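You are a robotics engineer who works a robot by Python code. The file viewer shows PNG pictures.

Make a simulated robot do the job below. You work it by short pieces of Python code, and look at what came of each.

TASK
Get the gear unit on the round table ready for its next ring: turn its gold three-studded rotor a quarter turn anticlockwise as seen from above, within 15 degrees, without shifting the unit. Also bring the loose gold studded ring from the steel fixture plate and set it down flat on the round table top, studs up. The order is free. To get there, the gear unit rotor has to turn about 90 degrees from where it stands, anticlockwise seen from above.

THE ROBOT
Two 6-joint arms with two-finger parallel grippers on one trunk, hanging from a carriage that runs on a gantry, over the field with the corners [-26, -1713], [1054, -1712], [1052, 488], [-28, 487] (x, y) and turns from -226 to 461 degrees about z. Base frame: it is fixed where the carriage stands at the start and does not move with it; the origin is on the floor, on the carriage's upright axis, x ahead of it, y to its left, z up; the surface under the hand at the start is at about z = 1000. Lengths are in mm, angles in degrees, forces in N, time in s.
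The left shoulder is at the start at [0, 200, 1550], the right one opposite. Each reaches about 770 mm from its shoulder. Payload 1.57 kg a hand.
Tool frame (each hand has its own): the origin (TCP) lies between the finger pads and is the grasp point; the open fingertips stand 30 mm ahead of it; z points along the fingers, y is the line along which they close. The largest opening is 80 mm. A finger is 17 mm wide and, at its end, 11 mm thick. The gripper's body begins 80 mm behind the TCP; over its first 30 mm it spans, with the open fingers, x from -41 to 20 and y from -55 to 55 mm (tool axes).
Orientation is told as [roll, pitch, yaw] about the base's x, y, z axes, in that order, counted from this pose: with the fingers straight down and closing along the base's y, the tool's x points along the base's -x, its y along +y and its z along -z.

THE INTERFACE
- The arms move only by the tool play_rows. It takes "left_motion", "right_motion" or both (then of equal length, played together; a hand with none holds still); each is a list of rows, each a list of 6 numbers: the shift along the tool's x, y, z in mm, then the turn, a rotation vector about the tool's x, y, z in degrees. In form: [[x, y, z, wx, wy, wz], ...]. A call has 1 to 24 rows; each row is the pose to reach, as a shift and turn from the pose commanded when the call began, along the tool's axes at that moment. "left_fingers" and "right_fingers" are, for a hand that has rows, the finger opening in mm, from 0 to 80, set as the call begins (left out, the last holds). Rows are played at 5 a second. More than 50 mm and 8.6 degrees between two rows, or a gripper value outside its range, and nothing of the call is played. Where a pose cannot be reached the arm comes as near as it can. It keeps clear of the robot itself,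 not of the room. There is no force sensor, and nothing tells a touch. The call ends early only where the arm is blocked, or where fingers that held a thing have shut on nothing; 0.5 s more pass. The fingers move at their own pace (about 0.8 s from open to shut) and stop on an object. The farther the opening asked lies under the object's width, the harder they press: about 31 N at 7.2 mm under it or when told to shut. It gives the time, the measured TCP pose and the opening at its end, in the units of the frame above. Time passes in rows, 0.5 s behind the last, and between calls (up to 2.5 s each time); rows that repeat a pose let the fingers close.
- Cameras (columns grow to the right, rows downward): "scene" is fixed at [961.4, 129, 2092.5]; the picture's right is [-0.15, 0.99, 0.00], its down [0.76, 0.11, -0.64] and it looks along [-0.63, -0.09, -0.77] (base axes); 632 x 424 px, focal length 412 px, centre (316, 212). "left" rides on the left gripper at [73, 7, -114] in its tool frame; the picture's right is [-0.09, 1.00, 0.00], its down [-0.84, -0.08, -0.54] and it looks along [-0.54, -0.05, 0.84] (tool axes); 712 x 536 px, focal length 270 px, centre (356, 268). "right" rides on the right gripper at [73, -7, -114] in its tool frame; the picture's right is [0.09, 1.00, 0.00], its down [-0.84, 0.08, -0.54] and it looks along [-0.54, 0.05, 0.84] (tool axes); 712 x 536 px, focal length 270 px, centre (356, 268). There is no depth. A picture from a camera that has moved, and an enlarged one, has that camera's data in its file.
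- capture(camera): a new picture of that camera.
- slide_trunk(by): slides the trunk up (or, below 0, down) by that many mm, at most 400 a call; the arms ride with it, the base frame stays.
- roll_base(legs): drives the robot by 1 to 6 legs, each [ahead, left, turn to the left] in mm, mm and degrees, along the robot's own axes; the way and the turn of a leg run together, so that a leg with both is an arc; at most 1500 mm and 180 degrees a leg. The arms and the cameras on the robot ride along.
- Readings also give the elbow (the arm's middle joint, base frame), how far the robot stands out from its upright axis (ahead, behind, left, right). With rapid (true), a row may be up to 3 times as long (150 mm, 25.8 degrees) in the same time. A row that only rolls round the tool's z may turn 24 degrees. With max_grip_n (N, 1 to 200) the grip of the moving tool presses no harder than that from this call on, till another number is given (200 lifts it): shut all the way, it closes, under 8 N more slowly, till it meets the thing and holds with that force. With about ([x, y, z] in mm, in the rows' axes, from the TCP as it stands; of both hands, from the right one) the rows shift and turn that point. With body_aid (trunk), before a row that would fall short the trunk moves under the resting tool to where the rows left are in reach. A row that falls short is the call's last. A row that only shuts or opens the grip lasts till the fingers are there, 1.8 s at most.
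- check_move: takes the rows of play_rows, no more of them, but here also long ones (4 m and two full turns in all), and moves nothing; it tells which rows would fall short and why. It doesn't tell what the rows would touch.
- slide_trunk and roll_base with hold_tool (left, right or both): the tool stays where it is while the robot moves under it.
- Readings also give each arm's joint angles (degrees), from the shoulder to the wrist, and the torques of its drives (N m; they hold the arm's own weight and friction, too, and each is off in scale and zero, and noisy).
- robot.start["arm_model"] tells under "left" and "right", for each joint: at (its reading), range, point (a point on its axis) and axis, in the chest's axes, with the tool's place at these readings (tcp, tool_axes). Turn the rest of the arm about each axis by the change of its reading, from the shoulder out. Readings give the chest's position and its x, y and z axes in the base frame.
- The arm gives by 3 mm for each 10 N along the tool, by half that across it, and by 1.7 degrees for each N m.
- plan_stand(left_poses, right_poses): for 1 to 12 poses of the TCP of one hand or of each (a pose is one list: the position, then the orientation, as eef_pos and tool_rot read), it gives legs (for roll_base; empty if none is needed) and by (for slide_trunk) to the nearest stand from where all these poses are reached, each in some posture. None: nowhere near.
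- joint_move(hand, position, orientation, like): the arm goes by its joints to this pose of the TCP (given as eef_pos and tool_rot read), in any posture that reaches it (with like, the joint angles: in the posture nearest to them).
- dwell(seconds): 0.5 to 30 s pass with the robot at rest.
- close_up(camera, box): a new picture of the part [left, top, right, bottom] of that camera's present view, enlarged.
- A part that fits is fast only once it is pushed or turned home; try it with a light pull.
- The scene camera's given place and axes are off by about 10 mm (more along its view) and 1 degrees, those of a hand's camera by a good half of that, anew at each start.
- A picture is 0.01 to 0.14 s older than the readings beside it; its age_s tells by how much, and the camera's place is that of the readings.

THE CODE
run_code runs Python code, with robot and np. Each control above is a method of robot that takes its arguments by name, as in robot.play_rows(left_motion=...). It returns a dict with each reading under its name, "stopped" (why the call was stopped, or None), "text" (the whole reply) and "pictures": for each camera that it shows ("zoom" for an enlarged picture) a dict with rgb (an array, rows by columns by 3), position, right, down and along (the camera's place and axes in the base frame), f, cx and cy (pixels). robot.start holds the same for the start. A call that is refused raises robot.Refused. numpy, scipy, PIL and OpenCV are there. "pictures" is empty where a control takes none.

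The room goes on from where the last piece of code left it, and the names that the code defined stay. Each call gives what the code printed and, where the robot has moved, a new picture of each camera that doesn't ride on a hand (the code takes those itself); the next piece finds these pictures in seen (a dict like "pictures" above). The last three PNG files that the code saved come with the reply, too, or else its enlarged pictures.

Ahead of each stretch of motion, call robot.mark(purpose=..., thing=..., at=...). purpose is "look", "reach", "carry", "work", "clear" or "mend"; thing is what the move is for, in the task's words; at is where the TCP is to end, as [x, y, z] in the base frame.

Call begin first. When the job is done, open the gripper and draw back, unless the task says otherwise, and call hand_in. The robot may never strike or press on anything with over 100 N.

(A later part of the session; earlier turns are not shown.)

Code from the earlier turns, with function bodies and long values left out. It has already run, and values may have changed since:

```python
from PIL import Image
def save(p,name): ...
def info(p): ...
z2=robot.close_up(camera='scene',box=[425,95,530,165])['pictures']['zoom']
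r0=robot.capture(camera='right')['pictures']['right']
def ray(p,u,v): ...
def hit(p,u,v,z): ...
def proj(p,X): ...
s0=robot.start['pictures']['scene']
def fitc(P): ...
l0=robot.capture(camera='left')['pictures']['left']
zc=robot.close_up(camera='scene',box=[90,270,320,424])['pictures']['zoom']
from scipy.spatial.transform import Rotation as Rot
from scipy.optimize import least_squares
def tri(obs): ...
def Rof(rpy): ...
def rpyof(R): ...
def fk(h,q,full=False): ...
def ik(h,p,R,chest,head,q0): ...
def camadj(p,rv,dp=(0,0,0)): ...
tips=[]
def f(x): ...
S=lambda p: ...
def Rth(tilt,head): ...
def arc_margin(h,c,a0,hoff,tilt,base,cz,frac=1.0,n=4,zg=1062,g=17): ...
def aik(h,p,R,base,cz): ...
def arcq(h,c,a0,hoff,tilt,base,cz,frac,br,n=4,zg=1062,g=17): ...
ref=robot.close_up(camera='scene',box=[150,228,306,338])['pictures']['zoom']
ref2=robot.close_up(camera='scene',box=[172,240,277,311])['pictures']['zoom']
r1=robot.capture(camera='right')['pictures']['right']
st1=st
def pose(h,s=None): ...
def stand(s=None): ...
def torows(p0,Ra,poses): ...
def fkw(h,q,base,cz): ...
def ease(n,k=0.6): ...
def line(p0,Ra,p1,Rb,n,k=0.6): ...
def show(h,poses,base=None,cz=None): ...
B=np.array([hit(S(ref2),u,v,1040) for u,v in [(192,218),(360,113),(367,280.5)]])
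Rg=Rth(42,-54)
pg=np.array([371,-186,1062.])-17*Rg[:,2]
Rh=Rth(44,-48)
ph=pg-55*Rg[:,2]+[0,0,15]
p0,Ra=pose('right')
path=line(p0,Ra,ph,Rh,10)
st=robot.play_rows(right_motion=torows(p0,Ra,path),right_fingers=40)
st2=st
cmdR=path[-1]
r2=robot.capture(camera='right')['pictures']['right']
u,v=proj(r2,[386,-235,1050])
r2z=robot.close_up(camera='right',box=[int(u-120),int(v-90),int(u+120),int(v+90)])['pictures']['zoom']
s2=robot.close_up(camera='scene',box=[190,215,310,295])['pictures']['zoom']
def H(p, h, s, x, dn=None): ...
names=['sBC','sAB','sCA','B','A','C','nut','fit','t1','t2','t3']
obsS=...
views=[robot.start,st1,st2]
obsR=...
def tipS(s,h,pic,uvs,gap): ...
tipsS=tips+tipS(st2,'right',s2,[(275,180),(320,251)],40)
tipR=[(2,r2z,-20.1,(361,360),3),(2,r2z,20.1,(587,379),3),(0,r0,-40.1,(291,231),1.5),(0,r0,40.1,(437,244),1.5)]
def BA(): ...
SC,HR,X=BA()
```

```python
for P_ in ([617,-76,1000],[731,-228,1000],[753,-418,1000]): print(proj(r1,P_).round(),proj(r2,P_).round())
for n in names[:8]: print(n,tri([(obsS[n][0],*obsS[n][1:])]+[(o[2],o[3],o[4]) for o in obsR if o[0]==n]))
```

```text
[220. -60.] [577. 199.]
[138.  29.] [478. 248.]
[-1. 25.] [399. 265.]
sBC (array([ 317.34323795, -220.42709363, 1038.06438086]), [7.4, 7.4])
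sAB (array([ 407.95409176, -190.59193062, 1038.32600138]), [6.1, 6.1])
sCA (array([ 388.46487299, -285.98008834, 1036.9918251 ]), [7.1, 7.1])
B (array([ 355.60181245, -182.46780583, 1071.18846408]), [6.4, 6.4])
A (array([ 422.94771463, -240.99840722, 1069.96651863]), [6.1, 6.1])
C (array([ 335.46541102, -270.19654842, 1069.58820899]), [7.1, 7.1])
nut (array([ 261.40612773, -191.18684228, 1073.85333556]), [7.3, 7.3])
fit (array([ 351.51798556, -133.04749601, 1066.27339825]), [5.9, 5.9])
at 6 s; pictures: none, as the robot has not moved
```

```python
obsR[-1]=('t1',2,r2,580,205,1)
SC=np.array([0.05,-0.53,0.09,1.73,-0.84,-5.67])
SC,HR,X=BA()
```

```text
cost 11.95330717993274 44 sc [ 0.18 -0.69 -0.17 -0.31 -4.76 -3.55] hc [ 0.09  0.16 -0.11 -0.87 -3.75  7.31] [5.4 1.2]
sBC [ 323.3 -225.7 1026.4] [1.2 1.3 1.9]
sAB [ 415.8 -196.3 1026.4] [1.2 1.  1.8]
sCA [ 394.8 -291.1 1026.4] [1.3 1.3 1.9]
B [ 362.5 -188.  1060. ] [1.1 1.  1.7]
A [ 429.9 -246.2 1059.9] [1.2 1.1 1.7]
C [ 341.2 -274.2 1060. ] [1.3 1.3 1.7]
nut [ 267.  -194.7 1064.1] [1.5 1.6 2.3]
fit [ 359.5 -138.6 1053.5] [1.1 0.9 1.7]
t1 [ 618.1  -79.8 1001.5] [1.3 1.2 2.1]
t2 [ 731.3 -230.6 1001.5] [1.6 1.6 2.2]
t3 [ 752.  -417.5 1001.5] [1.9 2.2 2.2]
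(array([ 378.02816894, -237.63630125]), np.float64(55.99659142964264)) (array([ 378.41032138, -237.69182499]), np.float64(52.1701740242087))
at 6 s; pictures: none, as the robot has not moved
```

```python
cen=np.array([378.2,-237.7]); rs=52.2; a0=107.7
def arcpose(t,tilt=42,zg=1050,g=17):
    a=np.radians(a0+t); R=Rth(tilt,-54+0.58*t)
    return np.array([cen[0]+rs*np.cos(a),cen[1]+rs*np.sin(a),zg])-g*R[:,2],R
show('right',[arcpose(t) for t in range(0,91,15)])
pg,Rg=arcpose(0)
p0,Ra=pose('right'); p0=(p0+cmdR[0])/2; Ra=cmdR[1]
path=line(p0,Ra,pg,Rg,5); show('right',path)
print(robot.check_move(right_motion=torows(p0,Ra,path+[arcpose(t) for t in range(6,91,6)]))['text'])
```

```text
[ 356. -179. 1063.] [  0. -42. -54.] (17, [22.0, 12.0, 0.0, 57.0, -36.0, -38.0, 55.0])
[ 342. -186. 1063.] [ -0. -42. -45.] (22, [28.0, 8.0, 0.0, 64.0, -22.0, -33.0, 32.0])
[ 330. -196. 1063.] [  0. -42. -37.] (25, [36.0, 6.0, 0.0, 66.0, -2.0, -30.0, 3.0])
[ 322. -208. 1063.] [ -0. -42. -28.] (23, [43.0, 7.0, 0.0, 65.0, 19.0, -32.0, -27.0])
[ 316. -223. 1063.] [  0. -42. -19.] (17, [50.0, 10.0, 0.0, 60.0, 34.0, -38.0, -51.0])
[ 315. -238. 1063.] [ -0. -42. -10.] (11, [56.0, 17.0, 0.0, 51.0, 43.0, -44.0, -70.0])
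[ 317. -253. 1063.] [ -0. -42.  -2.] (7, [59.0, 27.0, 0.0, 32.0, 51.0, -46.0, -89.0])
[ 344. -151. 1121.] [  0. -44. -49.] (4, [19.0, 2.0, 0.0, 85.0, -27.0, -51.0, 40.0])
[ 347. -158. 1106.] [  0. -43. -50.] (7, [20.0, 4.0, 0.0, 79.0, -28.0, -48.0, 43.0])
[ 351. -167. 1088.] [  0. -43. -52.] (11, [21.0, 7.0, 0.0, 71.0, -31.0, -44.0, 47.0])
[ 354. -174. 1072.] [  0. -42. -53.] (14, [21.0, 10.0, 0.0, 63.0, -33.0, -41.0, 52.0])
[ 356. -179. 1063.] [  0. -42. -54.] (17, [22.0, 12.0, 0.0, 57.0, -36.0, -38.0, 55.0])
every row is in reach
at 6 s; pictures: scene
```

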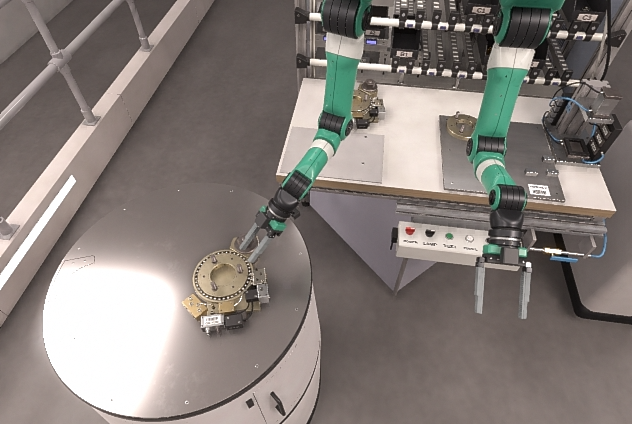

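```python
robot.mark(purpose='reach',thing='gear unit rotor stud',at=pg.round().tolist())
st=robot.play_rows(right_motion=torows(p0,Ra,path),right_fingers=30); print(st['text']); st3=st
cmdR=path[-1]; print(cmdR[0])
r3=robot.capture(camera='right')['pictures']['right']; save(r3,'r3.png')
u,v=proj(r3,[378,-237,1040]); print(u,v)
r3z=robot.close_up(camera='right',box=[int(u-120),int(v-90),int(u+120),int(v+90)])['pictures']['zoom']; save(r3z,'r3z.png')
s3=robot.close_up(camera='scene',box=[172,240,277,311])['pictures']['zoom']; save(s3,'s3.png')
```

```text
t: 7.7
left_eef_pos: [497.4, 458.8, 1280.5]
left_tool_rot: [0.0, -57.5, 0.5]
left_finger_gap: 79.9
left_joint angles: [0.0, 12.8, 0.0, 99.6, 0.0, -54.9, 0.0]
left_joint torques: [0.2, 8.76, 0.57, 4.3, 0.12, 0.9, 0.02]
left_elbow: [76.6, 455.9, 1343.9]
right_eef_pos: [354.5, -180.3, 1064.6]
right_tool_rot: [-0.1, -42.1, -53.8]
right_finger_gap: 30.0
right_joint angles: [22.4, 11.8, 0.0, 58.7, -34.8, -38.5, 53.4]
right_joint torques: [0.24, 8.58, 0.18, 4.54, -0.2, 0.3, -0.03]
right_elbow: [69.2, 19.9, 1339.7]
right joints allow a turn about the tool's z of: [120.0, -220.0]
trunk travel left (down, up): [-630.0, 6.0]
robot x, y, heading: [-20.1, 253.9, 0.5]
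stands out: [549.0, 94.0, 263.0, 475.0]
chest position: [-19.8, 254.3, 1631.2]
chest axes: [[0.9999, 0.0113, 0.0], [-0.0113, 0.9999, 0.0], [0.0, 0.0, 1.0]]
[ 355.64328748 -178.76832413 1062.63346203]
333.6216060736945 255.02812341250143
at 8 s; pictures: scene, r3.png, r3z.png, s3.png
```

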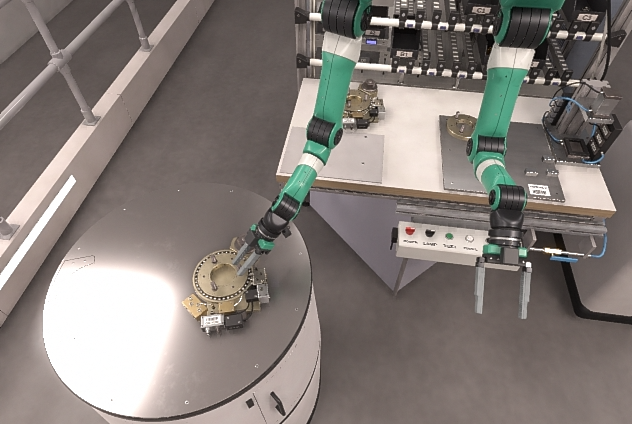

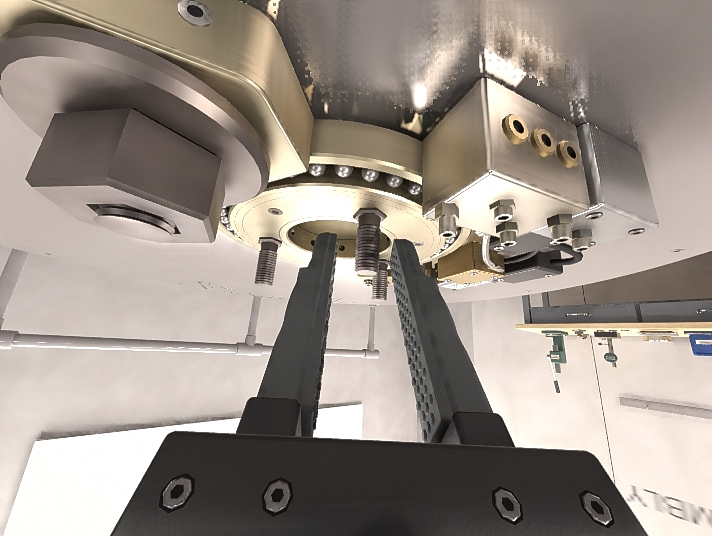

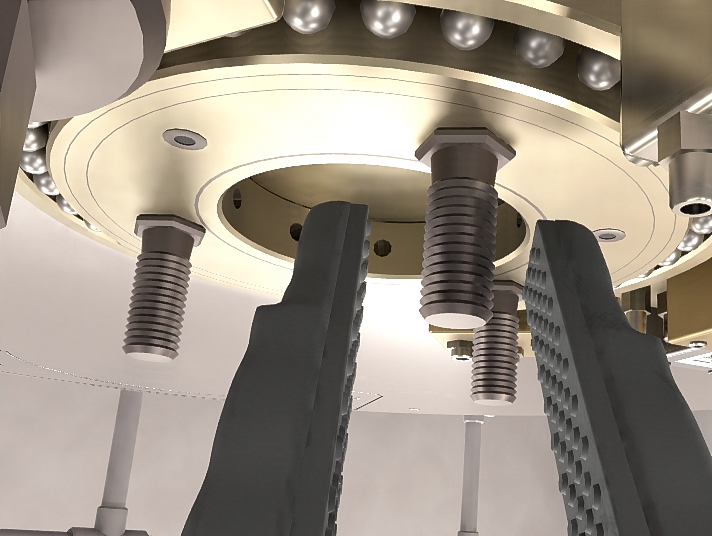

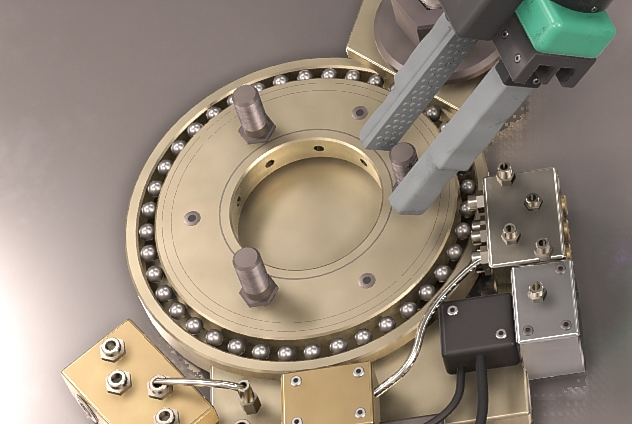

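```python
views.append(st3)
obsR+=[('sBC',3,r3z,185,139.5,1.5),('sAB',3,r3z,607,235,1.5),('B',3,r3z,454.5,321,1.5),('A',3,r3z,492.5,403,1.5),('C',3,r3z,149,357,1.5),('fit',3,r3z,695,208,2),('t1',3,r3,677,250.5,1)]
tipR+=[(3,r3z,-15,(368,206),3),(3,r3z,15,(538,220),3)]
tipsS+=tipS(st3,'right',s3,[(375,146),(406,211)],30)
SC,HR,X=BA()
p,R=pose('right')
for z in (1060,1050,1040): print(z,(R.T@(np.r_[X['B'][:2],z]-p)).round(1))
print(fkw('right',st['right_joint angles'],*stand())[0], fkw('right',st2['right_joint angles'],*stand())[0],st2['right_eef_pos'])
print(r3['position'],p+R@[73,-7,-114])
```

```text
cost 16.028094136815216 66 sc [ 0.09 -0.69 -0.15 -0.41 -3.19 -3.71] hc [ 0.15  0.24 -0.12 -1.13 -3.87  6.97] [5.6 1.2]
sBC [ 323.2 -226.2 1026.4] [0.9 1.  1.5]
sAB [ 415.6 -196.7 1026.3] [0.9 0.8 1.5]
sCA [ 394.5 -291.7 1026.4] [1.  1.1 1.5]
B [ 362.2 -188.5 1060.1] [0.8 0.8 1.4]
A [ 429.6 -246.7 1060.1] [0.9 0.8 1.4]
C [ 340.9 -274.7 1060.1] [0.9 1.  1.4]
nut [ 266.7 -195.2 1064.2] [1.3 1.4 2.1]
fit [ 359.3 -139.1 1053.2] [0.9 0.7 1.4]
t1 [ 618.   -80.  1001.5] [1.2 1.1 1.7]
t2 [ 731.1 -231.1 1001.5] [1.4 1.5 1.7]
t3 [ 751.9 -418.1 1001.5] [1.7 2.  1.8]
(array([ 377.90761874, -238.20194687]), np.float64(56.0008725445041)) (array([ 378.11085565, -238.14453825]), np.float64(52.17191521635689))
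1060 [-5.2  1.4 10.9]
1050 [ 1.5  1.4 18.3]
1040 [ 8.2  1.4 25.7]
[ 353.32380608 -181.21436645 1064.30882061] [ 341.13717271 -148.08100782 1131.25545169] [342.1, -145.1, 1131.5]
[ 271.5  -79.2 1100.1] [ 271.87818672  -78.92694246 1100.2530388 ]
at 8 s; pictures: none, as the robot has not moved
```

```python
cen=np.array([378.2,-237.9])
robot.mark(purpose='work',thing='gear unit rotor',at=arcpose(90)[0].round().tolist())
st=robot.play_rows(right_motion=[[0]*6],right_fingers=11); print(st['right_finger_gap'],st['right_eef_pos'],st['right_joint torques'],st['stopped'])
path=[arcpose(t) for t in (2,6,11,16,21,26,30)]
st=robot.play_rows(right_motion=torows(*cmdR,path)); print(st['text']); cmdR=path[-1]; print(cmdR[0])
r4=robot.capture(camera='right')['pictures']['right']; save(r4,'r4.png'); st4=st
s4=robot.close_up(camera='scene',box=[172,240,277,311])['pictures']['zoom']; save(s4,'s4.png')
```

```text
13.1 [354.7, -179.9, 1064.7] [1.22, 8.64, 0.05, 4.02, -0.4, 0.25, -0.04] None
t: 11.1
left_eef_pos: [497.4, 459.0, 1280.7]
left_tool_rot: [0.0, -57.5, 0.5]
left_finger_gap: 79.9
left_joint angles: [0.0, 12.8, 0.0, 99.6, 0.0, -55.0, 0.0]
left_joint torques: [0.2, 8.34, 0.59, 4.32, 0.09, 0.96, 0.02]
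left_elbow: [76.6, 455.9, 1343.9]
right_eef_pos: [330.8, -198.6, 1063.8]
right_tool_rot: [0.0, -41.9, -36.6]
right_finger_gap: 13.1
right_joint angles: [36.3, 6.4, 0.0, 66.0, -1.3, -30.5, 1.8]
right_joint torques: [1.29, 8.14, 0.02, 4.22, -0.08, 0.73, 0.06]
right_elbow: [35.2, 14.1, 1332.4]
right joints allow a turn about the tool's z of: [170.0, -170.0]
trunk travel left (down, up): [-630.0, 6.0]
robot x, y, heading: [-20.1, 253.9, 0.5]
stands out: [549.0, 94.0, 263.0, 486.0]
chest position: [-19.9, 254.4, 1631.2]
chest axes: [[0.9999, 0.0113, 0.0], [-0.0113, 0.9999, 0.0002], [0.0, -0.0002, 1.0]]
[ 330.45903119 -195.98655749 1062.63346203]
at 11 s; pictures: scene, r4.png, s4.png
```

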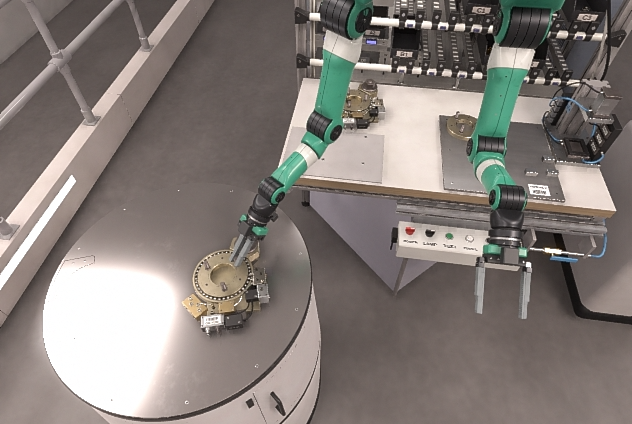

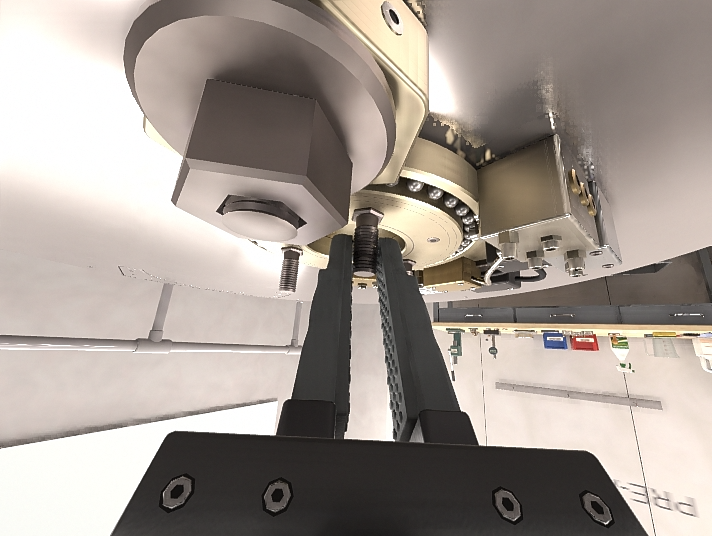

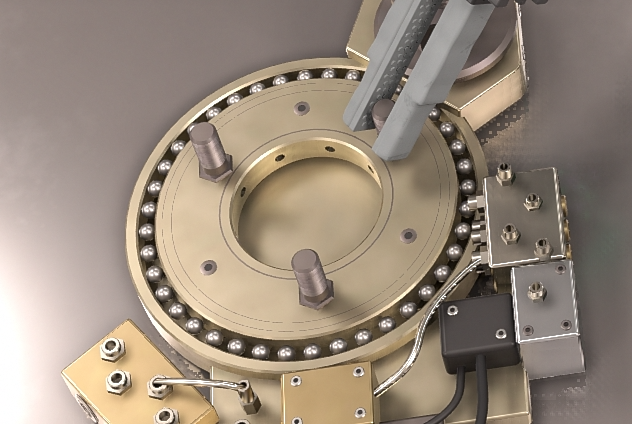

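```python
def rot_ang(pic,uvs,z=1026.4):
    B=np.array([hit(S(pic),u,v,z) for u,v in uvs]); c,rr,_=fitc(B); return c.round(1),round(rr,1),np.degrees(np.arctan2(B[:,1]-c[1],B[:,0]-c[0])).round(1)
print(rot_ang(ref2,[(360,113),(367,280.5),(192,218)]),rot_ang(s4,[(302,108),(408.5,236),(208.5,267.5)]))
path=[arcpose(t) for t in (33,38,44,50,56,62,68,74,80,86,90)]
st=robot.play_rows(right_motion=torows(*cmdR,path)); print(st['text']); cmdR=path[-1]; print(cmdR[0])
r5=robot.capture(camera='right')['pictures']['right']; save(r5,'r5.png'); st5=st
s5=robot.close_up(camera='scene',box=[172,240,277,311])['pictures']['zoom']; save(s5,'s5.png')
```

```text
(array([ 377.5, -238.3]), np.float64(56.1), array([167.7,  47.5, -72.7])) (array([ 377.2, -238.4]), np.float64(56.2), array([-161.2,   78.3,  -41. ]))
t: 13.7
left_eef_pos: [497.6, 459.1, 1280.7]
left_tool_rot: [0.0, -57.5, 0.5]
left_finger_gap: 79.9
left_joint angles: [0.0, 12.8, 0.0, 99.6, 0.0, -54.9, 0.0]
left_joint torques: [0.12, 8.74, 0.54, 4.36, 0.04, 0.89, 0.04]
left_elbow: [76.6, 455.9, 1343.9]
right_eef_pos: [317.4, -253.8, 1062.3]
right_tool_rot: [0.0, -41.9, -1.6]
right_finger_gap: 13.1
right_joint angles: [59.4, 28.0, 0.0, 31.2, 51.1, -46.1, -89.6]
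right_joint torques: [1.13, 10.71, -0.1, 4.19, 0.37, 0.28, 0.1]
right_elbow: [71.4, -94.6, 1376.8]
right joints allow a turn about the tool's z of: [260.0, -80.0]
trunk travel left (down, up): [-630.0, 6.0]
robot x, y, heading: [-20.1, 253.9, 0.6]
stands out: [550.0, 94.0, 263.0, 552.0]
chest position: [-19.7, 254.4, 1631.2]
chest axes: [[0.9999, 0.0114, 0.0002], [-0.0114, 0.9999, 0.0002], [-0.0002, -0.0002, 1.0]]
[ 317.10146336 -253.41322148 1062.63346203]
at 14 s; pictures: scene, r5.png, s5.png
```

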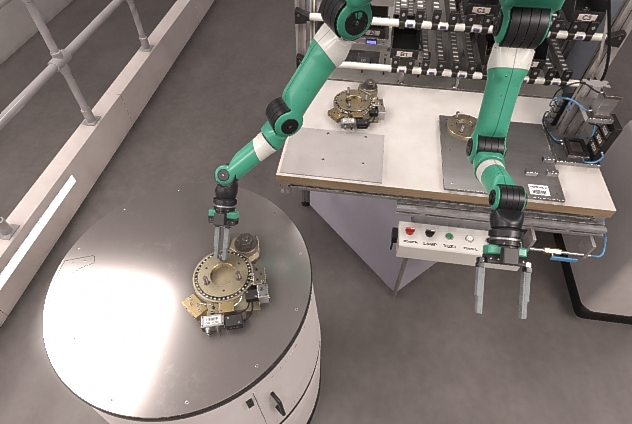

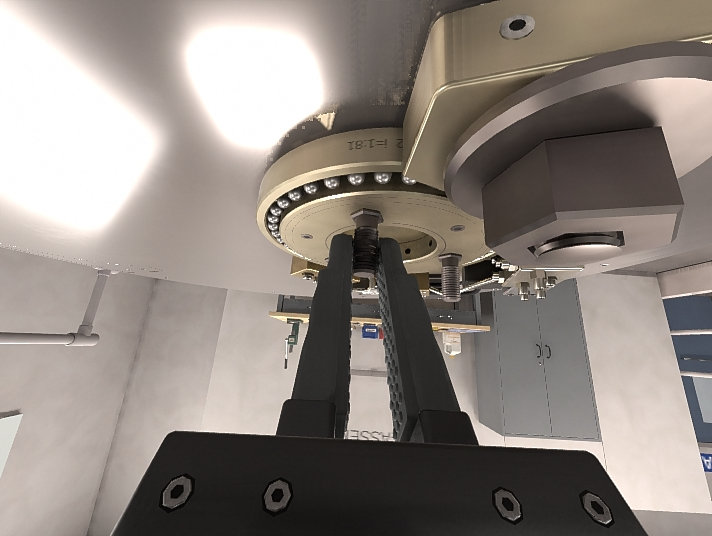

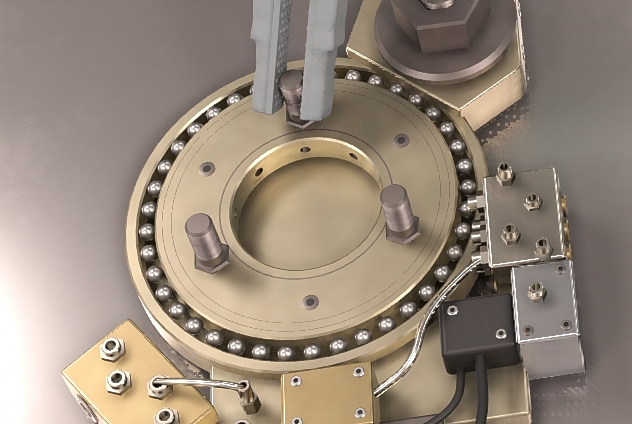

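```python
print(rot_ang(s5,[(207,169),(402,140.5),(310,302)]))
for z in (970,985,1000):
    print(z,rot_ang(z2,[(301,229),(262,138),(160,185)],z),rot_ang(z2,[(230,187),(329,141),(199,104)],z+33.7))
# rim and hole size (rotor, ring)
print(rot_ang(ref2,[(156,210),(310,82),(461,200),(300,333),(200,120),(420,290)])[:2], rot_ang(ref2,[(232,210),(310,138),(384,205),(305,271)])[:2])
print(rot_ang(z2,[(130,175),(232,117),(352,205),(260,254),(170,228),(325,240)],990)[:2],rot_ang(z2,[(186,178),(235,148),(297,187),(250,217)],990)[:2])
print('unit outline',[hit(S(ref),u,v,1015).round()[:2].tolist() for u,v in [(137,288),(200,360),(238,412),(375,390),(476,286),(436,40),(335,40),(182,190),(230,110)]])
print('bench',[hit(S(s0),u,v,970).round()[:2].tolist() for u,v in [(277,175),(615,211),(303,78),(440,116),(445,190),(563,200),(560,160),(600,160)]])
base,cz=stand()
p0,Ra=cmdR
q1=aik('right',p0-45*Ra[:,2]+[0,0,25],Rth(47,-5),base,cz)[0]; print(q1)
```

```text
(array([ 377.3, -238.4]), np.float64(56.1), array([-101.7,  138.1,   18.1]))
970 (array([-502. ,  549.8]), np.float64(57.4), array([ 40. , 160.7, -80.2])) (array([-502.4,  549.1]), np.float64(53.2), array([ -22.1,  102.4, -139.7]))
985 (array([-482.4,  544.1]), np.float64(56.6), array([ 40. , 160.7, -80.2])) (array([-482.2,  543.3]), np.float64(52.4), array([ -22.1,  102.4, -139.7]))
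1000 (array([-462.7,  538.4]), np.float64(55.9), array([ 40. , 160.7, -80.2])) (array([-461.9,  537.4]), np.float64(51.7), array([ -22.1,  102.4, -139.7]))
(array([ 377.1, -237.4]), np.float64(75.3)) (array([ 377.6, -237.3]), np.float64(37.9))
(array([-476. ,  541.3]), np.float64(74.5)) (array([-477.6,  542.4]), np.float64(37.4))
unit outline [[480.0, -332.0], [527.0, -268.0], [561.0, -229.0], [531.0, -138.0], [442.0, -84.0], [228.0, -165.0], [240.0, -248.0], [395.0, -327.0], [319.0, -313.0]]
bench [[-100.0, -178.0], [-98.0, 1032.0], [-750.0, -187.0], [-550.0, 448.0], [-113.0, 447.0], [-125.0, 863.0], [-339.0, 899.0], [-362.0, 1054.0]]
(np.float64(-6.900606199601377), array([ 64.84487294,  12.29421997,   0.        ,  69.17686676,
        45.43661947, -61.9006062 , -74.45340316]))
at 14 s; pictures: none, as the robot has not moved
```

```python
def jpath(h,qa,qb,base,cz,ts): return [fkw(h,np.array(qa)+(np.array(qb)-np.array(qa))*t,base,cz) for t in ts]
def steps(p0,Ra,poses):
    o=[]
    for p,R in poses: o.append((round(float(np.linalg.norm(p-p0))),round(float(np.degrees(Rot.from_matrix(R@Ra.T).magnitude())),1))); p0,Ra=p,R
    return o
pa=[(p0+[0,0,12],Rth(42.5,-3)),(p0+[0,0,36],Rth(44,-7)),(p0+[3,2,68],Rth(46,-12))]
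qa=aik('right',*pa[-1],base,cz)[0][1]
path=pa+jpath('right',qa,[22,13,0,95,0,-52,0],base,cz,[.11,.24,.38,.52,.66,.8,.92,1])
show('right',path); print(steps(*cmdR,path))
print(robot.check_move(right_motion=torows(*cmdR,path))['text'])
```

```text
[ 317. -253. 1075.] [  0. -42.  -3.] (5, [59.0, 23.0, 0.0, 43.0, 47.0, -50.0, -82.0])
[ 317. -253. 1099.] [  0. -44.  -7.] (2, [59.0, 17.0, 0.0, 58.0, 43.0, -53.0, -71.0])
[ 320. -251. 1131.] [  0. -46. -12.] (0, [57.0, 12.0, 0.0, 73.0, 38.0, -55.0, -59.0])
[ 337. -243. 1139.] [ -1. -45. -12.] (0, [53.0, 12.0, 0.0, 75.0, 34.0, -55.0, -52.0])
[ 358. -232. 1151.] [ -1. -45. -12.] (1, [49.0, 12.0, 0.0, 78.0, 29.0, -54.0, -45.0])
[ 379. -219. 1166.] [ -2. -45. -13.] (1, [44.0, 12.0, 0.0, 81.0, 24.0, -54.0, -36.0])
[ 401. -204. 1183.] [ -3. -47. -14.] (2, [39.0, 12.0, 0.0, 84.0, 18.0, -53.0, -28.0])
[ 422. -187. 1202.] [ -3. -49. -15.] (2, [34.0, 13.0, 0.0, 87.0, 13.0, -53.0, -20.0])
[ 442. -168. 1224.] [ -3. -51. -17.] (2, [29.0, 13.0, 0.0, 91.0, 8.0, -53.0, -12.0])
[ 457. -149. 1244.] [ -1. -54. -19.] (3, [25.0, 13.0, 0.0, 93.0, 3.0, -52.0, -5.0])
[ 467. -136. 1259.] [  0. -56. -21.] (3, [22.0, 13.0, 0.0, 95.0, -0.0, -52.0, 0.0])
[(12, 1.3), (24, 4.3), (32, 5.4), (21, 1.0), (26, 1.1), (30, 1.4), (31, 1.9), (33, 2.5), (35, 3.1), (32, 3.1), (22, 2.3)]
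every row is in reach
at 14 s; pictures: scene
```

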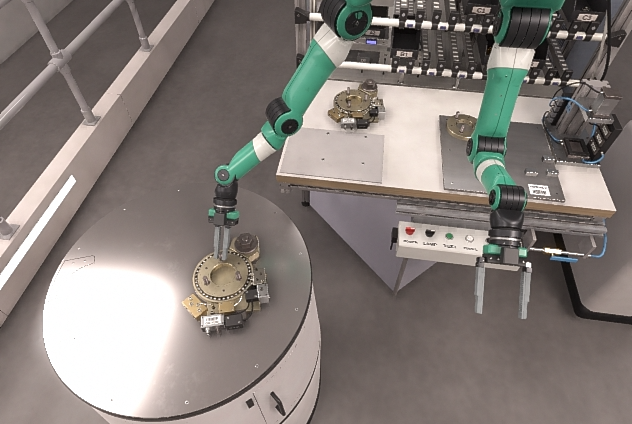

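```python
def bez(P,t):
    P=[np.array(a,float) for a in P]
    while len(P)>1: P=[a+(b-a)*t for a,b in zip(P[:-1],P[1:])]
    return P[0]
def fit_tilt(h,p,tilt,head,base,cz,m=2.5):
    while tilt<75:
        s=aik(h,p,Rth(tilt,head),base,cz)
        if s and s[0][1][5]>-55+m: break
        tilt+=0.25
    return p,Rth(tilt,head)
p0,Ra=cmdR
path=[fit_tilt('right',bez([p0,p0+[0,0,85],[467,-136,1259]],t),42+14*t,-2-19*(1-(1-t)**2),base,cz) for t in ease(10)]
show('right',path); print(steps(*cmdR,path))
rows=torows(*cmdR,path); ck=robot.check_move(right_motion=rows)['text']; print(ck); assert 'every row' in ck
robot.mark(purpose='clear',thing='gear unit rotor',at=[467,-136,1259])
st=robot.play_rows(right_motion=[[0]*6],right_fingers=36); print(st['right_finger_gap']); assert st['right_finger_gap']>30
st=robot.play_rows(right_motion=rows); print(st['stopped'],st['right_eef_pos']); assert st['stopped'] is None and st['right_eef_pos'][2]>1240
s6=robot.close_up(camera='scene',box=[172,240,277,311])['pictures']['zoom']; save(s6,'s6.png')
def leg(cur,tgt):
    th=np.radians(tgt[2]-cur[2]); h=np.radians(cur[2]); d=np.array(tgt[:2])-cur[:2]
    a=h+th/2; k=1 if abs(th)<1e-6 else (th/2)/np.sin(th/2)
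    return [round(float(k*(np.cos(a)*d[0]+np.sin(a)*d[1])),1),round(float(k*(-np.sin(a)*d[0]+np.cos(a)*d[1])),1),round(float(np.degrees(th)),1)]
tgt=(68,192,80)
show('left',[(np.array([-422,575,z]),Rth(25,130)) for z in (1005,1020,1040)],tgt,cz)
robot.mark(purpose='reach',thing='loose gold studded ring',at=[-422,575,1012])
lg=leg(st['robot x, y, heading'],tgt); print(lg)
st=robot.roll_base(legs=[lg]); print(st['text']); stl1=st
l1=robot.capture(camera='left')['pictures']['left']; save(l1,'l1.png')
```

```text
[ 318. -253. 1072.] [  0. -43.  -4.] (7, [59.0, 23.0, 0.0, 43.0, 48.0, -48.0, -81.0])
[ 320. -251. 1087.] [ -0. -44.  -7.] (5, [58.0, 18.0, 0.0, 54.0, 44.0, -50.0, -73.0])
[ 326. -246. 1107.] [  0. -45. -10.] (5, [56.0, 14.0, 0.0, 64.0, 41.0, -50.0, -64.0])
[ 338. -237. 1129.] [  0. -47. -13.] (5, [53.0, 11.0, 0.0, 73.0, 37.0, -50.0, -54.0])
[ 355. -224. 1154.] [ -0. -49. -16.] (5, [48.0, 8.0, 0.0, 81.0, 31.0, -50.0, -43.0])
[ 376. -207. 1180.] [  0. -51. -18.] (6, [43.0, 7.0, 0.0, 88.0, 24.0, -49.0, -32.0])
[ 402. -187. 1205.] [  0. -53. -20.] (5, [36.0, 7.0, 0.0, 92.0, 17.0, -50.0, -21.0])
[ 427. -167. 1228.] [  0. -54. -21.] (5, [30.0, 9.0, 0.0, 95.0, 10.0, -50.0, -12.0])
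[ 450. -149. 1246.] [  0. -55. -21.] (4, [25.0, 11.0, 0.0, 95.0, 4.0, -51.0, -5.0])
[ 467. -136. 1259.] [  0. -56. -21.] (3, [22.0, 13.0, 0.0, 95.0, 1.0, -52.0, -1.0])
[(10, 2.4), (15, 3.2), (21, 3.6), (27, 3.6), (33, 3.3), (38, 2.8), (41, 2.2), (40, 1.7), (35, 1.2), (24, 0.8)]
every row is in reach
36.2
None [467.5, -138.4, 1258.5]
[-422  575 1005] [  0. -25. 130.] None
[-422  575 1020] [  0. -25. 130.] None
[-422  575 1040] [  0. -25. 130.] (15, [50.0, 26.0, 0.0, 40.0, 0.0, -40.0, -0.0])
[29.6, -113.0, 79.5]
t: 20.7
left_eef_pos: [-22.2, 739.6, 1280.8]
left_tool_rot: [-0.1, -57.5, 78.5]
left_finger_gap: 79.9
left_joint angles: [0.0, 12.8, 0.0, 99.6, 0.0, -54.9, 0.0]
left_joint torques: [0.09, 8.67, 0.56, 4.31, 0.02, 0.92, 0.05]
left_elbow: [-108.0, 326.6, 1342.1]
right_eef_pos: [555.5, 584.0, 1259.1]
right_tool_rot: [0.0, -56.0, 56.9]
right_finger_gap: 36.2
right_joint angles: [22.8, 13.3, 0.0, 95.0, 1.3, -52.3, -1.5]
right_joint torques: [0.78, 9.12, 0.01, 5.0, 0.19, 0.81, -0.05]
right_elbow: [324.2, 235.9, 1343.1]
trunk travel left (down, up): [-630.0, 6.0]
robot x, y, heading: [71.5, 188.4, 78.8]
stands out: [549.0, 94.0, 263.0, 436.0]
chest position: [69.4, 189.1, 1629.8]
chest axes: [[0.1993, 0.9799, 0.0], [-0.9799, 0.1993, 0.0], [0.0, 0.0, 1.0]]
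at 21 s; pictures: scene, s6.png, l1.png
```

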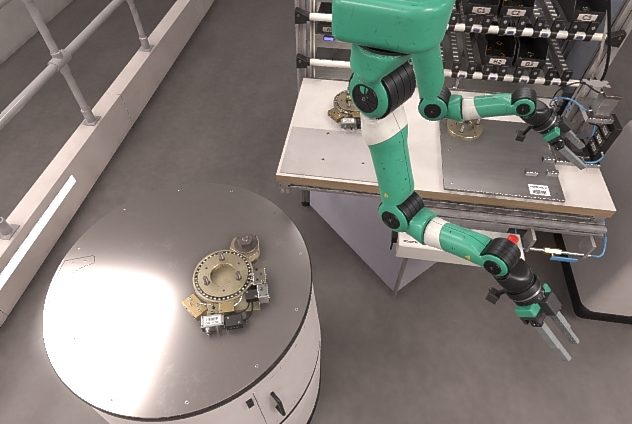

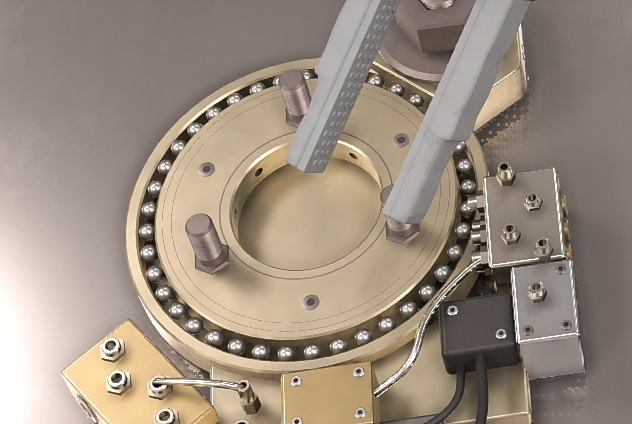

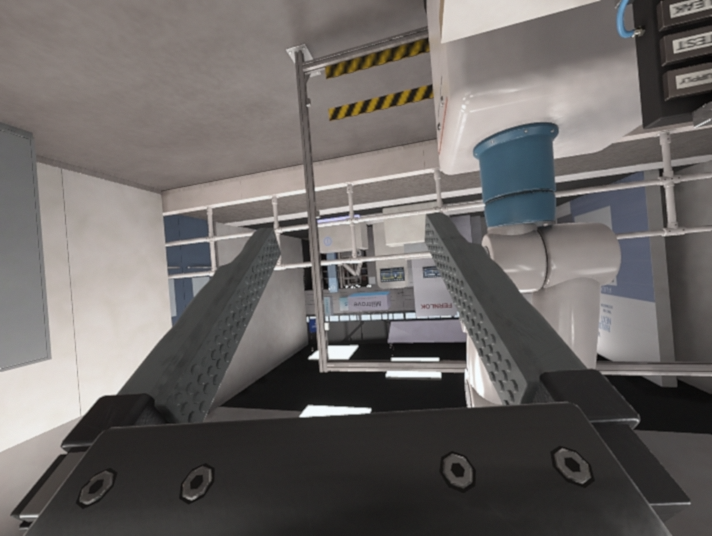

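```python
base,cz=stand(); p0,Ra=pose('left')
ph=np.array([-398,547,1095.])
path=[fit_tilt('left',bez([p0,[-260,660,1220],ph],t),57.5-27.5*t,78.5+51.5*t,base,cz) for t in ease(13)]
show('left',path); print(steps(p0,Ra,path))
rows=torows(p0,Ra,path); ck=robot.check_move(left_motion=rows)['text']; print(ck); assert 'every row' in ck
st=robot.play_rows(left_motion=rows,left_fingers=58); print(st['text']); stl2=st; cmdL=path[-1]
l2=robot.capture(camera='left')['pictures']['left']; save(l2,'l2.png')
u,v=proj(l2,[-465,539,1005]); print(u,v)
l2z=robot.close_up(camera='left',box=[int(u-140),int(v-90),int(u+140),int(v+120)])['pictures']['zoom']; save(l2z,'l2z.png')
s7=robot.close_up(camera='scene',box=[415,80,535,160])['pictures']['zoom']; save(s7,'s7.png')
```

```text
[ -41.  733. 1276.] [  0. -59.  81.] (3, [2.0, 11.0, 0.0, 101.0, 0.0, -52.0, -0.0])
[ -69.  723. 1268.] [  0. -58.  84.] (3, [5.0, 8.0, 0.0, 102.0, -0.0, -52.0, 0.0])
[-102.  711. 1258.] [  0. -57.  87.] (3, [8.0, 5.0, 0.0, 104.0, -0.0, -52.0, 0.0])
[-138.  696. 1245.] [  0. -56.  92.] (3, [13.0, 3.0, 0.0, 105.0, -0.0, -52.0, 0.0])
[-177.  679. 1230.] [ -0. -54.  97.] (3, [18.0, 1.0, 0.0, 106.0, 0.0, -52.0, -0.0])
[-216.  661. 1213.] [ -0. -52. 102.] (3, [23.0, -1.0, 0.0, 105.0, 0.0, -52.0, -1.0])
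[-254.  642. 1195.] [  0. -49. 107.] (3, [29.0, -1.0, 0.0, 103.0, 1.0, -52.0, -1.0])
[-289.  622. 1175.] [  0. -47. 112.] (3, [34.0, -1.0, 0.0, 100.0, 1.0, -52.0, -1.0])
[-320.  603. 1155.] [  0. -44. 117.] (3, [39.0, -0.0, 0.0, 96.0, 1.0, -52.0, -2.0])
[-347.  585. 1136.] [ -0. -41. 121.] (3, [44.0, 1.0, 0.0, 92.0, 1.0, -52.0, -2.0])
[-369.  569. 1119.] [  0. -38. 125.] (3, [47.0, 3.0, 0.0, 88.0, 1.0, -52.0, -1.0])
[-387.  556. 1105.] [  0. -36. 128.] (3, [50.0, 4.0, 0.0, 84.0, 1.0, -52.0, -1.0])
[-398.  547. 1095.] [  0. -34. 130.] (3, [52.0, 6.0, 0.0, 80.0, 1.0, -52.0, -1.0])
[(21, 2.6), (30, 3.1), (37, 3.9), (42, 4.7), (45, 5.1), (46, 5.5), (46, 5.7), (45, 5.7), (42, 5.7), (38, 5.2), (32, 4.7), (26, 3.8), (18, 2.8)]
every row is in reach
t: 23.9
left_eef_pos: [-397.2, 543.2, 1094.0]
left_tool_rot: [-0.1, -33.6, 130.4]
left_finger_gap: 58.1
left_joint angles: [52.6, 4.5, 0.0, 81.3, 0.6, -52.1, -0.9]
left_joint torques: [-0.13, 6.86, 0.58, 3.76, 0.06, 0.52, 0.02]
left_elbow: [-164.3, 275.7, 1331.4]
right_eef_pos: [555.3, 584.2, 1259.0]
right_tool_rot: [0.1, -56.0, 56.9]
right_finger_gap: 36.2
right_joint angles: [22.8, 13.3, 0.0, 95.0, 1.4, -52.3, -1.5]
right_joint torques: [0.11, 8.84, 0.1, 5.25, 0.04, 0.86, 0.05]
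right_elbow: [324.2, 235.9, 1343.1]
left joints allow a turn about the tool's z of: [170.0, -170.0]
trunk travel left (down, up): [-630.0, 6.0]
robot x, y, heading: [71.6, 188.4, 78.8]
stands out: [521.0, 94.0, 570.0, 436.0]
chest position: [69.5, 189.2, 1629.8]
chest axes: [[0.1991, 0.98, 0.0], [-0.98, 0.1991, 0.0], [0.0, -0.0001, 1.0]]
425.0699752642176 177.02706825042338
at 24 s; pictures: scene, l2.png, l2z.png, s7.png
```

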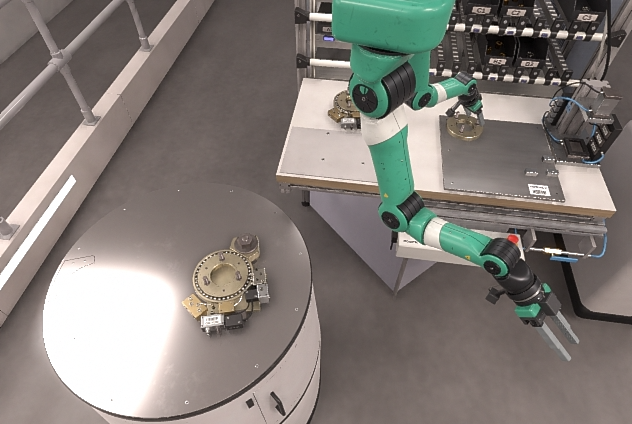

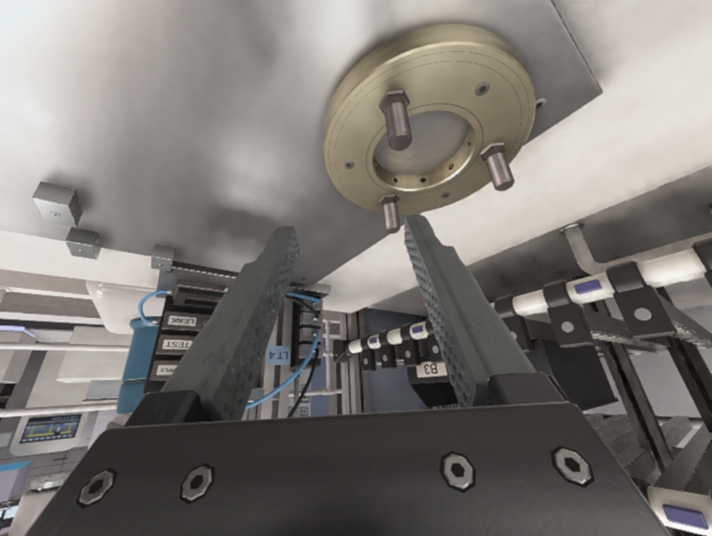

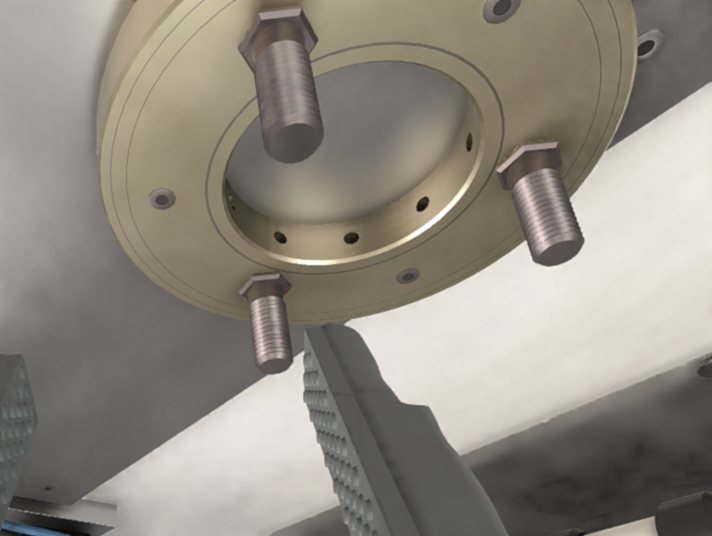

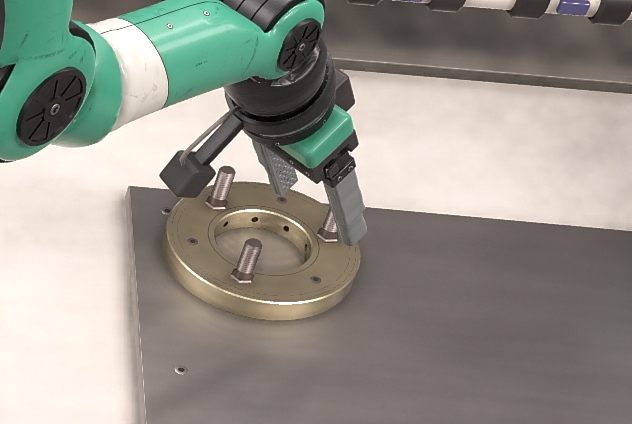

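```python
print(proj(l0,X['t1']),proj(l0,X['t2']))
namesL=['s40','s160','s280','a','b','c','ps','pc']
obsS2={'s40':(z2,301,229),'s160':(z2,262,138),'s280':(z2,160,185),'a':(z2,230,187),'b':(z2,329,141),'c':(z2,199,104),'ps':(z2,129.5,151),'pc':(z2,86,123)}
viewsL=[robot.start,stl2]
obsL=[('s40',1,l2z,162,199,1.5),('s160',1,l2z,408,276,1.5),('s280',1,l2z,501,7,1.5),('a',1,l2z,294,142,1.5),('b',1,l2z,274,366,1.5),('c',1,l2z,558,252,1.5),('ps',1,l2z,648,45,1.5),('pc',1,l2,602,93,1.5)]
fixL=[(0,l0,X['t1'],(21,63),2),(0,l0,X['t2'],(21,139),2)]
tipL=[(1,l2z,29,(306,329),3),(1,l2z,-29,(22,355),3),(0,l0,-40,(277,229),1.5),(0,l0,40,(426,214),1.5)]
tipsS2=tipS(stl2,'left',s7,[(355,241),(284,192)],58)
def BAL():
    nv=len(viewsL)
    X0=np.array([tri([(S(obsS2[n][0]),*obsS2[n][1:])]+[(o[2],o[3],o[4]) for o in obsL if o[0]==n])[0] for n in namesL])
    def f(x):
        sc=x[:6]; hc=x[6:12]; dn=x[12:12+6*nv].reshape(nv,6); Y=dict(zip(namesL,x[12+6*nv:].reshape(-1,3))); r=[]
        for n,(p,u,v) in obsS2.items(): r+=list((proj(camadj(p,sc[:3],sc[3:]),Y[n])-[u,v])/1.2)
        for n,i,p,u,v,sg in obsL: r+=list((proj(H(p,'left',viewsL[i],hc,dn[i]),Y[n])-[u,v])/sg)
        for i,p,P_,uv,sg in fixL: r+=list((proj(H(p,'left',viewsL[i],hc,dn[i]),P_)-uv)/sg)
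        for p,P_,uv in tipsS2: r+=list((proj(camadj(p,sc[:3],sc[3:]),P_)-uv)/3)
        for i,p,y,uv,sg in tipL:
            pp,R=pose('left',viewsL[i]); r+=list((proj(H(p,'left',viewsL[i],hc),pp+R@[5.6,y+np.sign(y)*1.2,30])-uv)/sg)
        r+=list((sc[:3]-SC[:3])/.15)+list((sc[3:]-SC[3:])/3)+list(hc[:3]/.5)+list(hc[3:]/4)+list((dn[:,:3]/.15).ravel())+list((dn[:,3:]/.8).ravel())
        for g,rad in ((namesL[:3],56.0),(namesL[3:6],52.2)):
            P_=np.array([Y[n] for n in g]); r+=list((P_[:,2]-P_[:,2].mean())/.2)+[(fitc(P_)[1]-rad)/1.0]
        return np.array(r)
    s=least_squares(f,np.r_[SC,np.zeros(6),np.zeros(6*nv),X0.ravel()]); x=s.x
    Y=dict(zip(namesL,x[12+6*nv:].reshape(-1,3))); sd=np.sqrt(np.diag(np.linalg.inv(s.jac.T@s.jac)))
    print('cost',s.cost,len(s.fun)-len(x),'sc',x[:6].round(2),'hc',x[6:12].round(2))
    for n,e in zip(namesL,sd[12+6*nv:].reshape(-1,3)): print(n,Y[n].round(1),e.round(1))
    print(fitc(np.array([Y[n] for n in namesL[:3]]))[:2],fitc(np.array([Y[n] for n in 'abc']))[:2])
    return x[:6],x[6:12],Y
SC2,HL,Y=BAL()
```

```text
[42.19328344 74.69441698] [ 38.65788232 146.0698289 ]
cost 11.804560605646895 32 sc [ 0.12 -0.71 -0.14 -0.4  -3.13 -3.83] hc [-0.54 -0.2   0.14 -8.69  1.41  5.74]
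s40 [-426.5  576.7  994.1] [1.6 1.5 1.8]
s160 [-522.4  559.2  994.1] [2.1 1.5 1.8]
s280 [-458.8  485.6  994.1] [1.8 1.1 1.8]
a [-420.1  520.  1027.9] [1.6 1.3 1.8]
b [-480.6  590.8 1027.9] [2.  1.6 1.8]
c [-507.7  506.4 1027.9] [2.3 1.3 1.8]
ps [-518.3  472.3  976. ] [5.7 1.5 4.9]
pc [-549.6  444.   973.3] [5.5 1.5 4.2]
(array([-469.44271178,  540.62718803]), np.float64(56.08244159344424)) (array([-468.08884879,  540.20211029]), np.float64(52.07423763597933))
at 24 s; pictures: none, as the robot has not moved
```

```python
import cv2
def overlay(p,circs,name,sc=2,crop=None):
    im=cv2.resize(p['rgb'],None,fx=sc,fy=sc,interpolation=cv2.INTER_CUBIC)
    for (c,rr,z,col) in circs:
        a=np.linspace(0,2*np.pi,90); uv=proj(p,np.c_[c[0]+rr*np.cos(a),c[1]+rr*np.sin(a),np.full(90,z)])
        for u,v in uv: cv2.circle(im,(int(u*sc),int(v*sc)),1,col,-1)
    if crop: im=im[crop[1]*sc:crop[3]*sc,crop[0]*sc:crop[2]*sc]
    Image.fromarray(im).save(name)
rc=np.array([-469.2,540.5])
overlay(H(l2,'left',stl2,HL),[(rc,75.5,994,(255,0,0)),(rc,37.5,994,(255,0,0)),(rc,75.5,976,(0,0,255)),(rc,37.5,976,(0,0,255))],'ov.png',3,(300,0,580,250))
Rg=Rth(25,130); gp=np.r_[rc+56.5*np.array([np.cos(np.radians(40)),np.sin(np.radians(40))]),988]; pg=gp-23.3*Rg[:,2]; print(pg)
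show('left',[(pg,Rg)],base,cz-35)
print(robot.check_move(left_motion=torows(*cmdL,line(*cmdL,pg,Rg,5)))['text'])
```

```text
[-419.58895584  569.2742561  1009.11697144]
[-420.  569. 1009.] [  0. -25. 130.] (11, [52.0, 23.0, 0.0, 45.0, 1.0, -44.0, -1.0])
left hand would fall short: row 5 (row 5: the arm is stretched; short by 6.0 mm and 0.0 degrees; the last pose is in reach with the trunk moved by -50.0 mm; with body_aid the robot looks for a place from which the rows are in reach)
at 24 s; pictures: scene, ov.png
```

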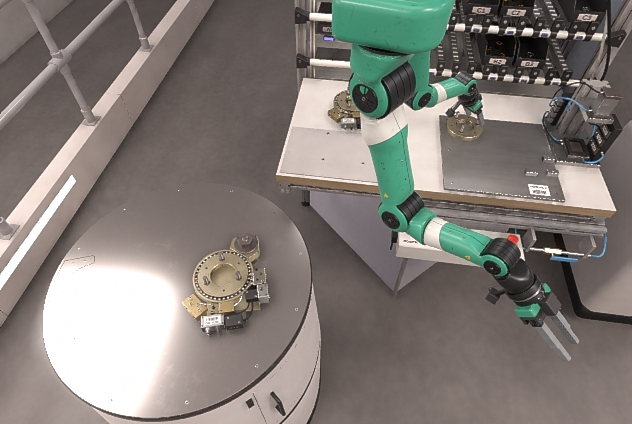

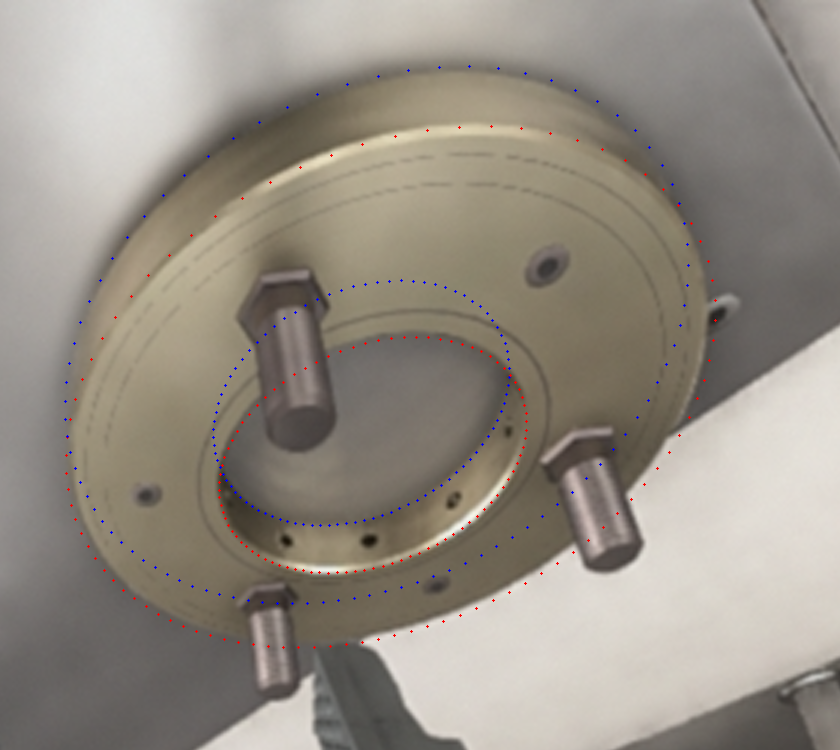

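```python
robot.mark(purpose='reach',thing='loose gold studded ring',at=pg.round().tolist())
p0,Ra=pose('left')
path=line(p0,Ra,pg+[0,0,35],Rg,5)
st=robot.play_rows(left_motion=torows(p0,Ra,path)); print(st['text']); stl3=st; cmdL=path[-1]; print(cmdL[0])
l3=robot.capture(camera='left')['pictures']['left']; save(l3,'l3.png')
u,v=proj(l3,[-455,550,1000]); print(u,v)
l3z=robot.close_up(camera='left',box=[int(u-150),int(v-125),int(u+190),int(v+130)])['pictures']['zoom']
overlay(H(l3z,'left',stl3,HL),[(rc,75,994,(255,0,0)),(rc,37.5,994,(255,0,0)),(rc,75,976,(0,0,255)),(rc,37.5,976,(0,0,255))],'ov.png',1)
s8=robot.close_up(camera='scene',box=[425,85,530,155])['pictures']['zoom']; save(s8,'s8.png')
```

```text
t: 25.5
left_eef_pos: [-418.6, 571.7, 1045.0]
left_tool_rot: [0.1, -25.5, 129.9]
left_finger_gap: 58.1
left_joint angles: [52.2, 22.2, 0.0, 46.8, 0.3, -43.5, -0.9]
left_joint torques: [-0.27, 9.05, 0.62, 3.52, 0.04, 0.4, 0.05]
left_elbow: [-220.2, 339.9, 1360.3]
right_eef_pos: [555.3, 584.1, 1259.0]
right_tool_rot: [0.1, -56.0, 56.9]
right_finger_gap: 36.2
right_joint angles: [22.8, 13.3, 0.0, 95.0, 1.4, -52.3, -1.5]
right_joint torques: [0.05, 9.04, -0.1, 5.09, 0.04, 0.81, 0.06]
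right_elbow: [324.2, 235.9, 1343.1]
left joints allow a turn about the tool's z of: [170.0, -170.0]
trunk travel left (down, up): [-630.0, 6.0]
robot x, y, heading: [71.6, 188.4, 78.8]
stands out: [521.0, 94.0, 595.0, 436.0]
chest position: [69.5, 189.1, 1629.8]
chest axes: [[0.1991, 0.98, 0.0], [-0.98, 0.1991, 0.0], [0.0, 0.0, 1.0]]
[-419.58895584  569.2742561  1044.11697144]
420.22677109770865 206.74357989647572
at 25 s; pictures: scene, l3.png, ov.png, s8.png
```

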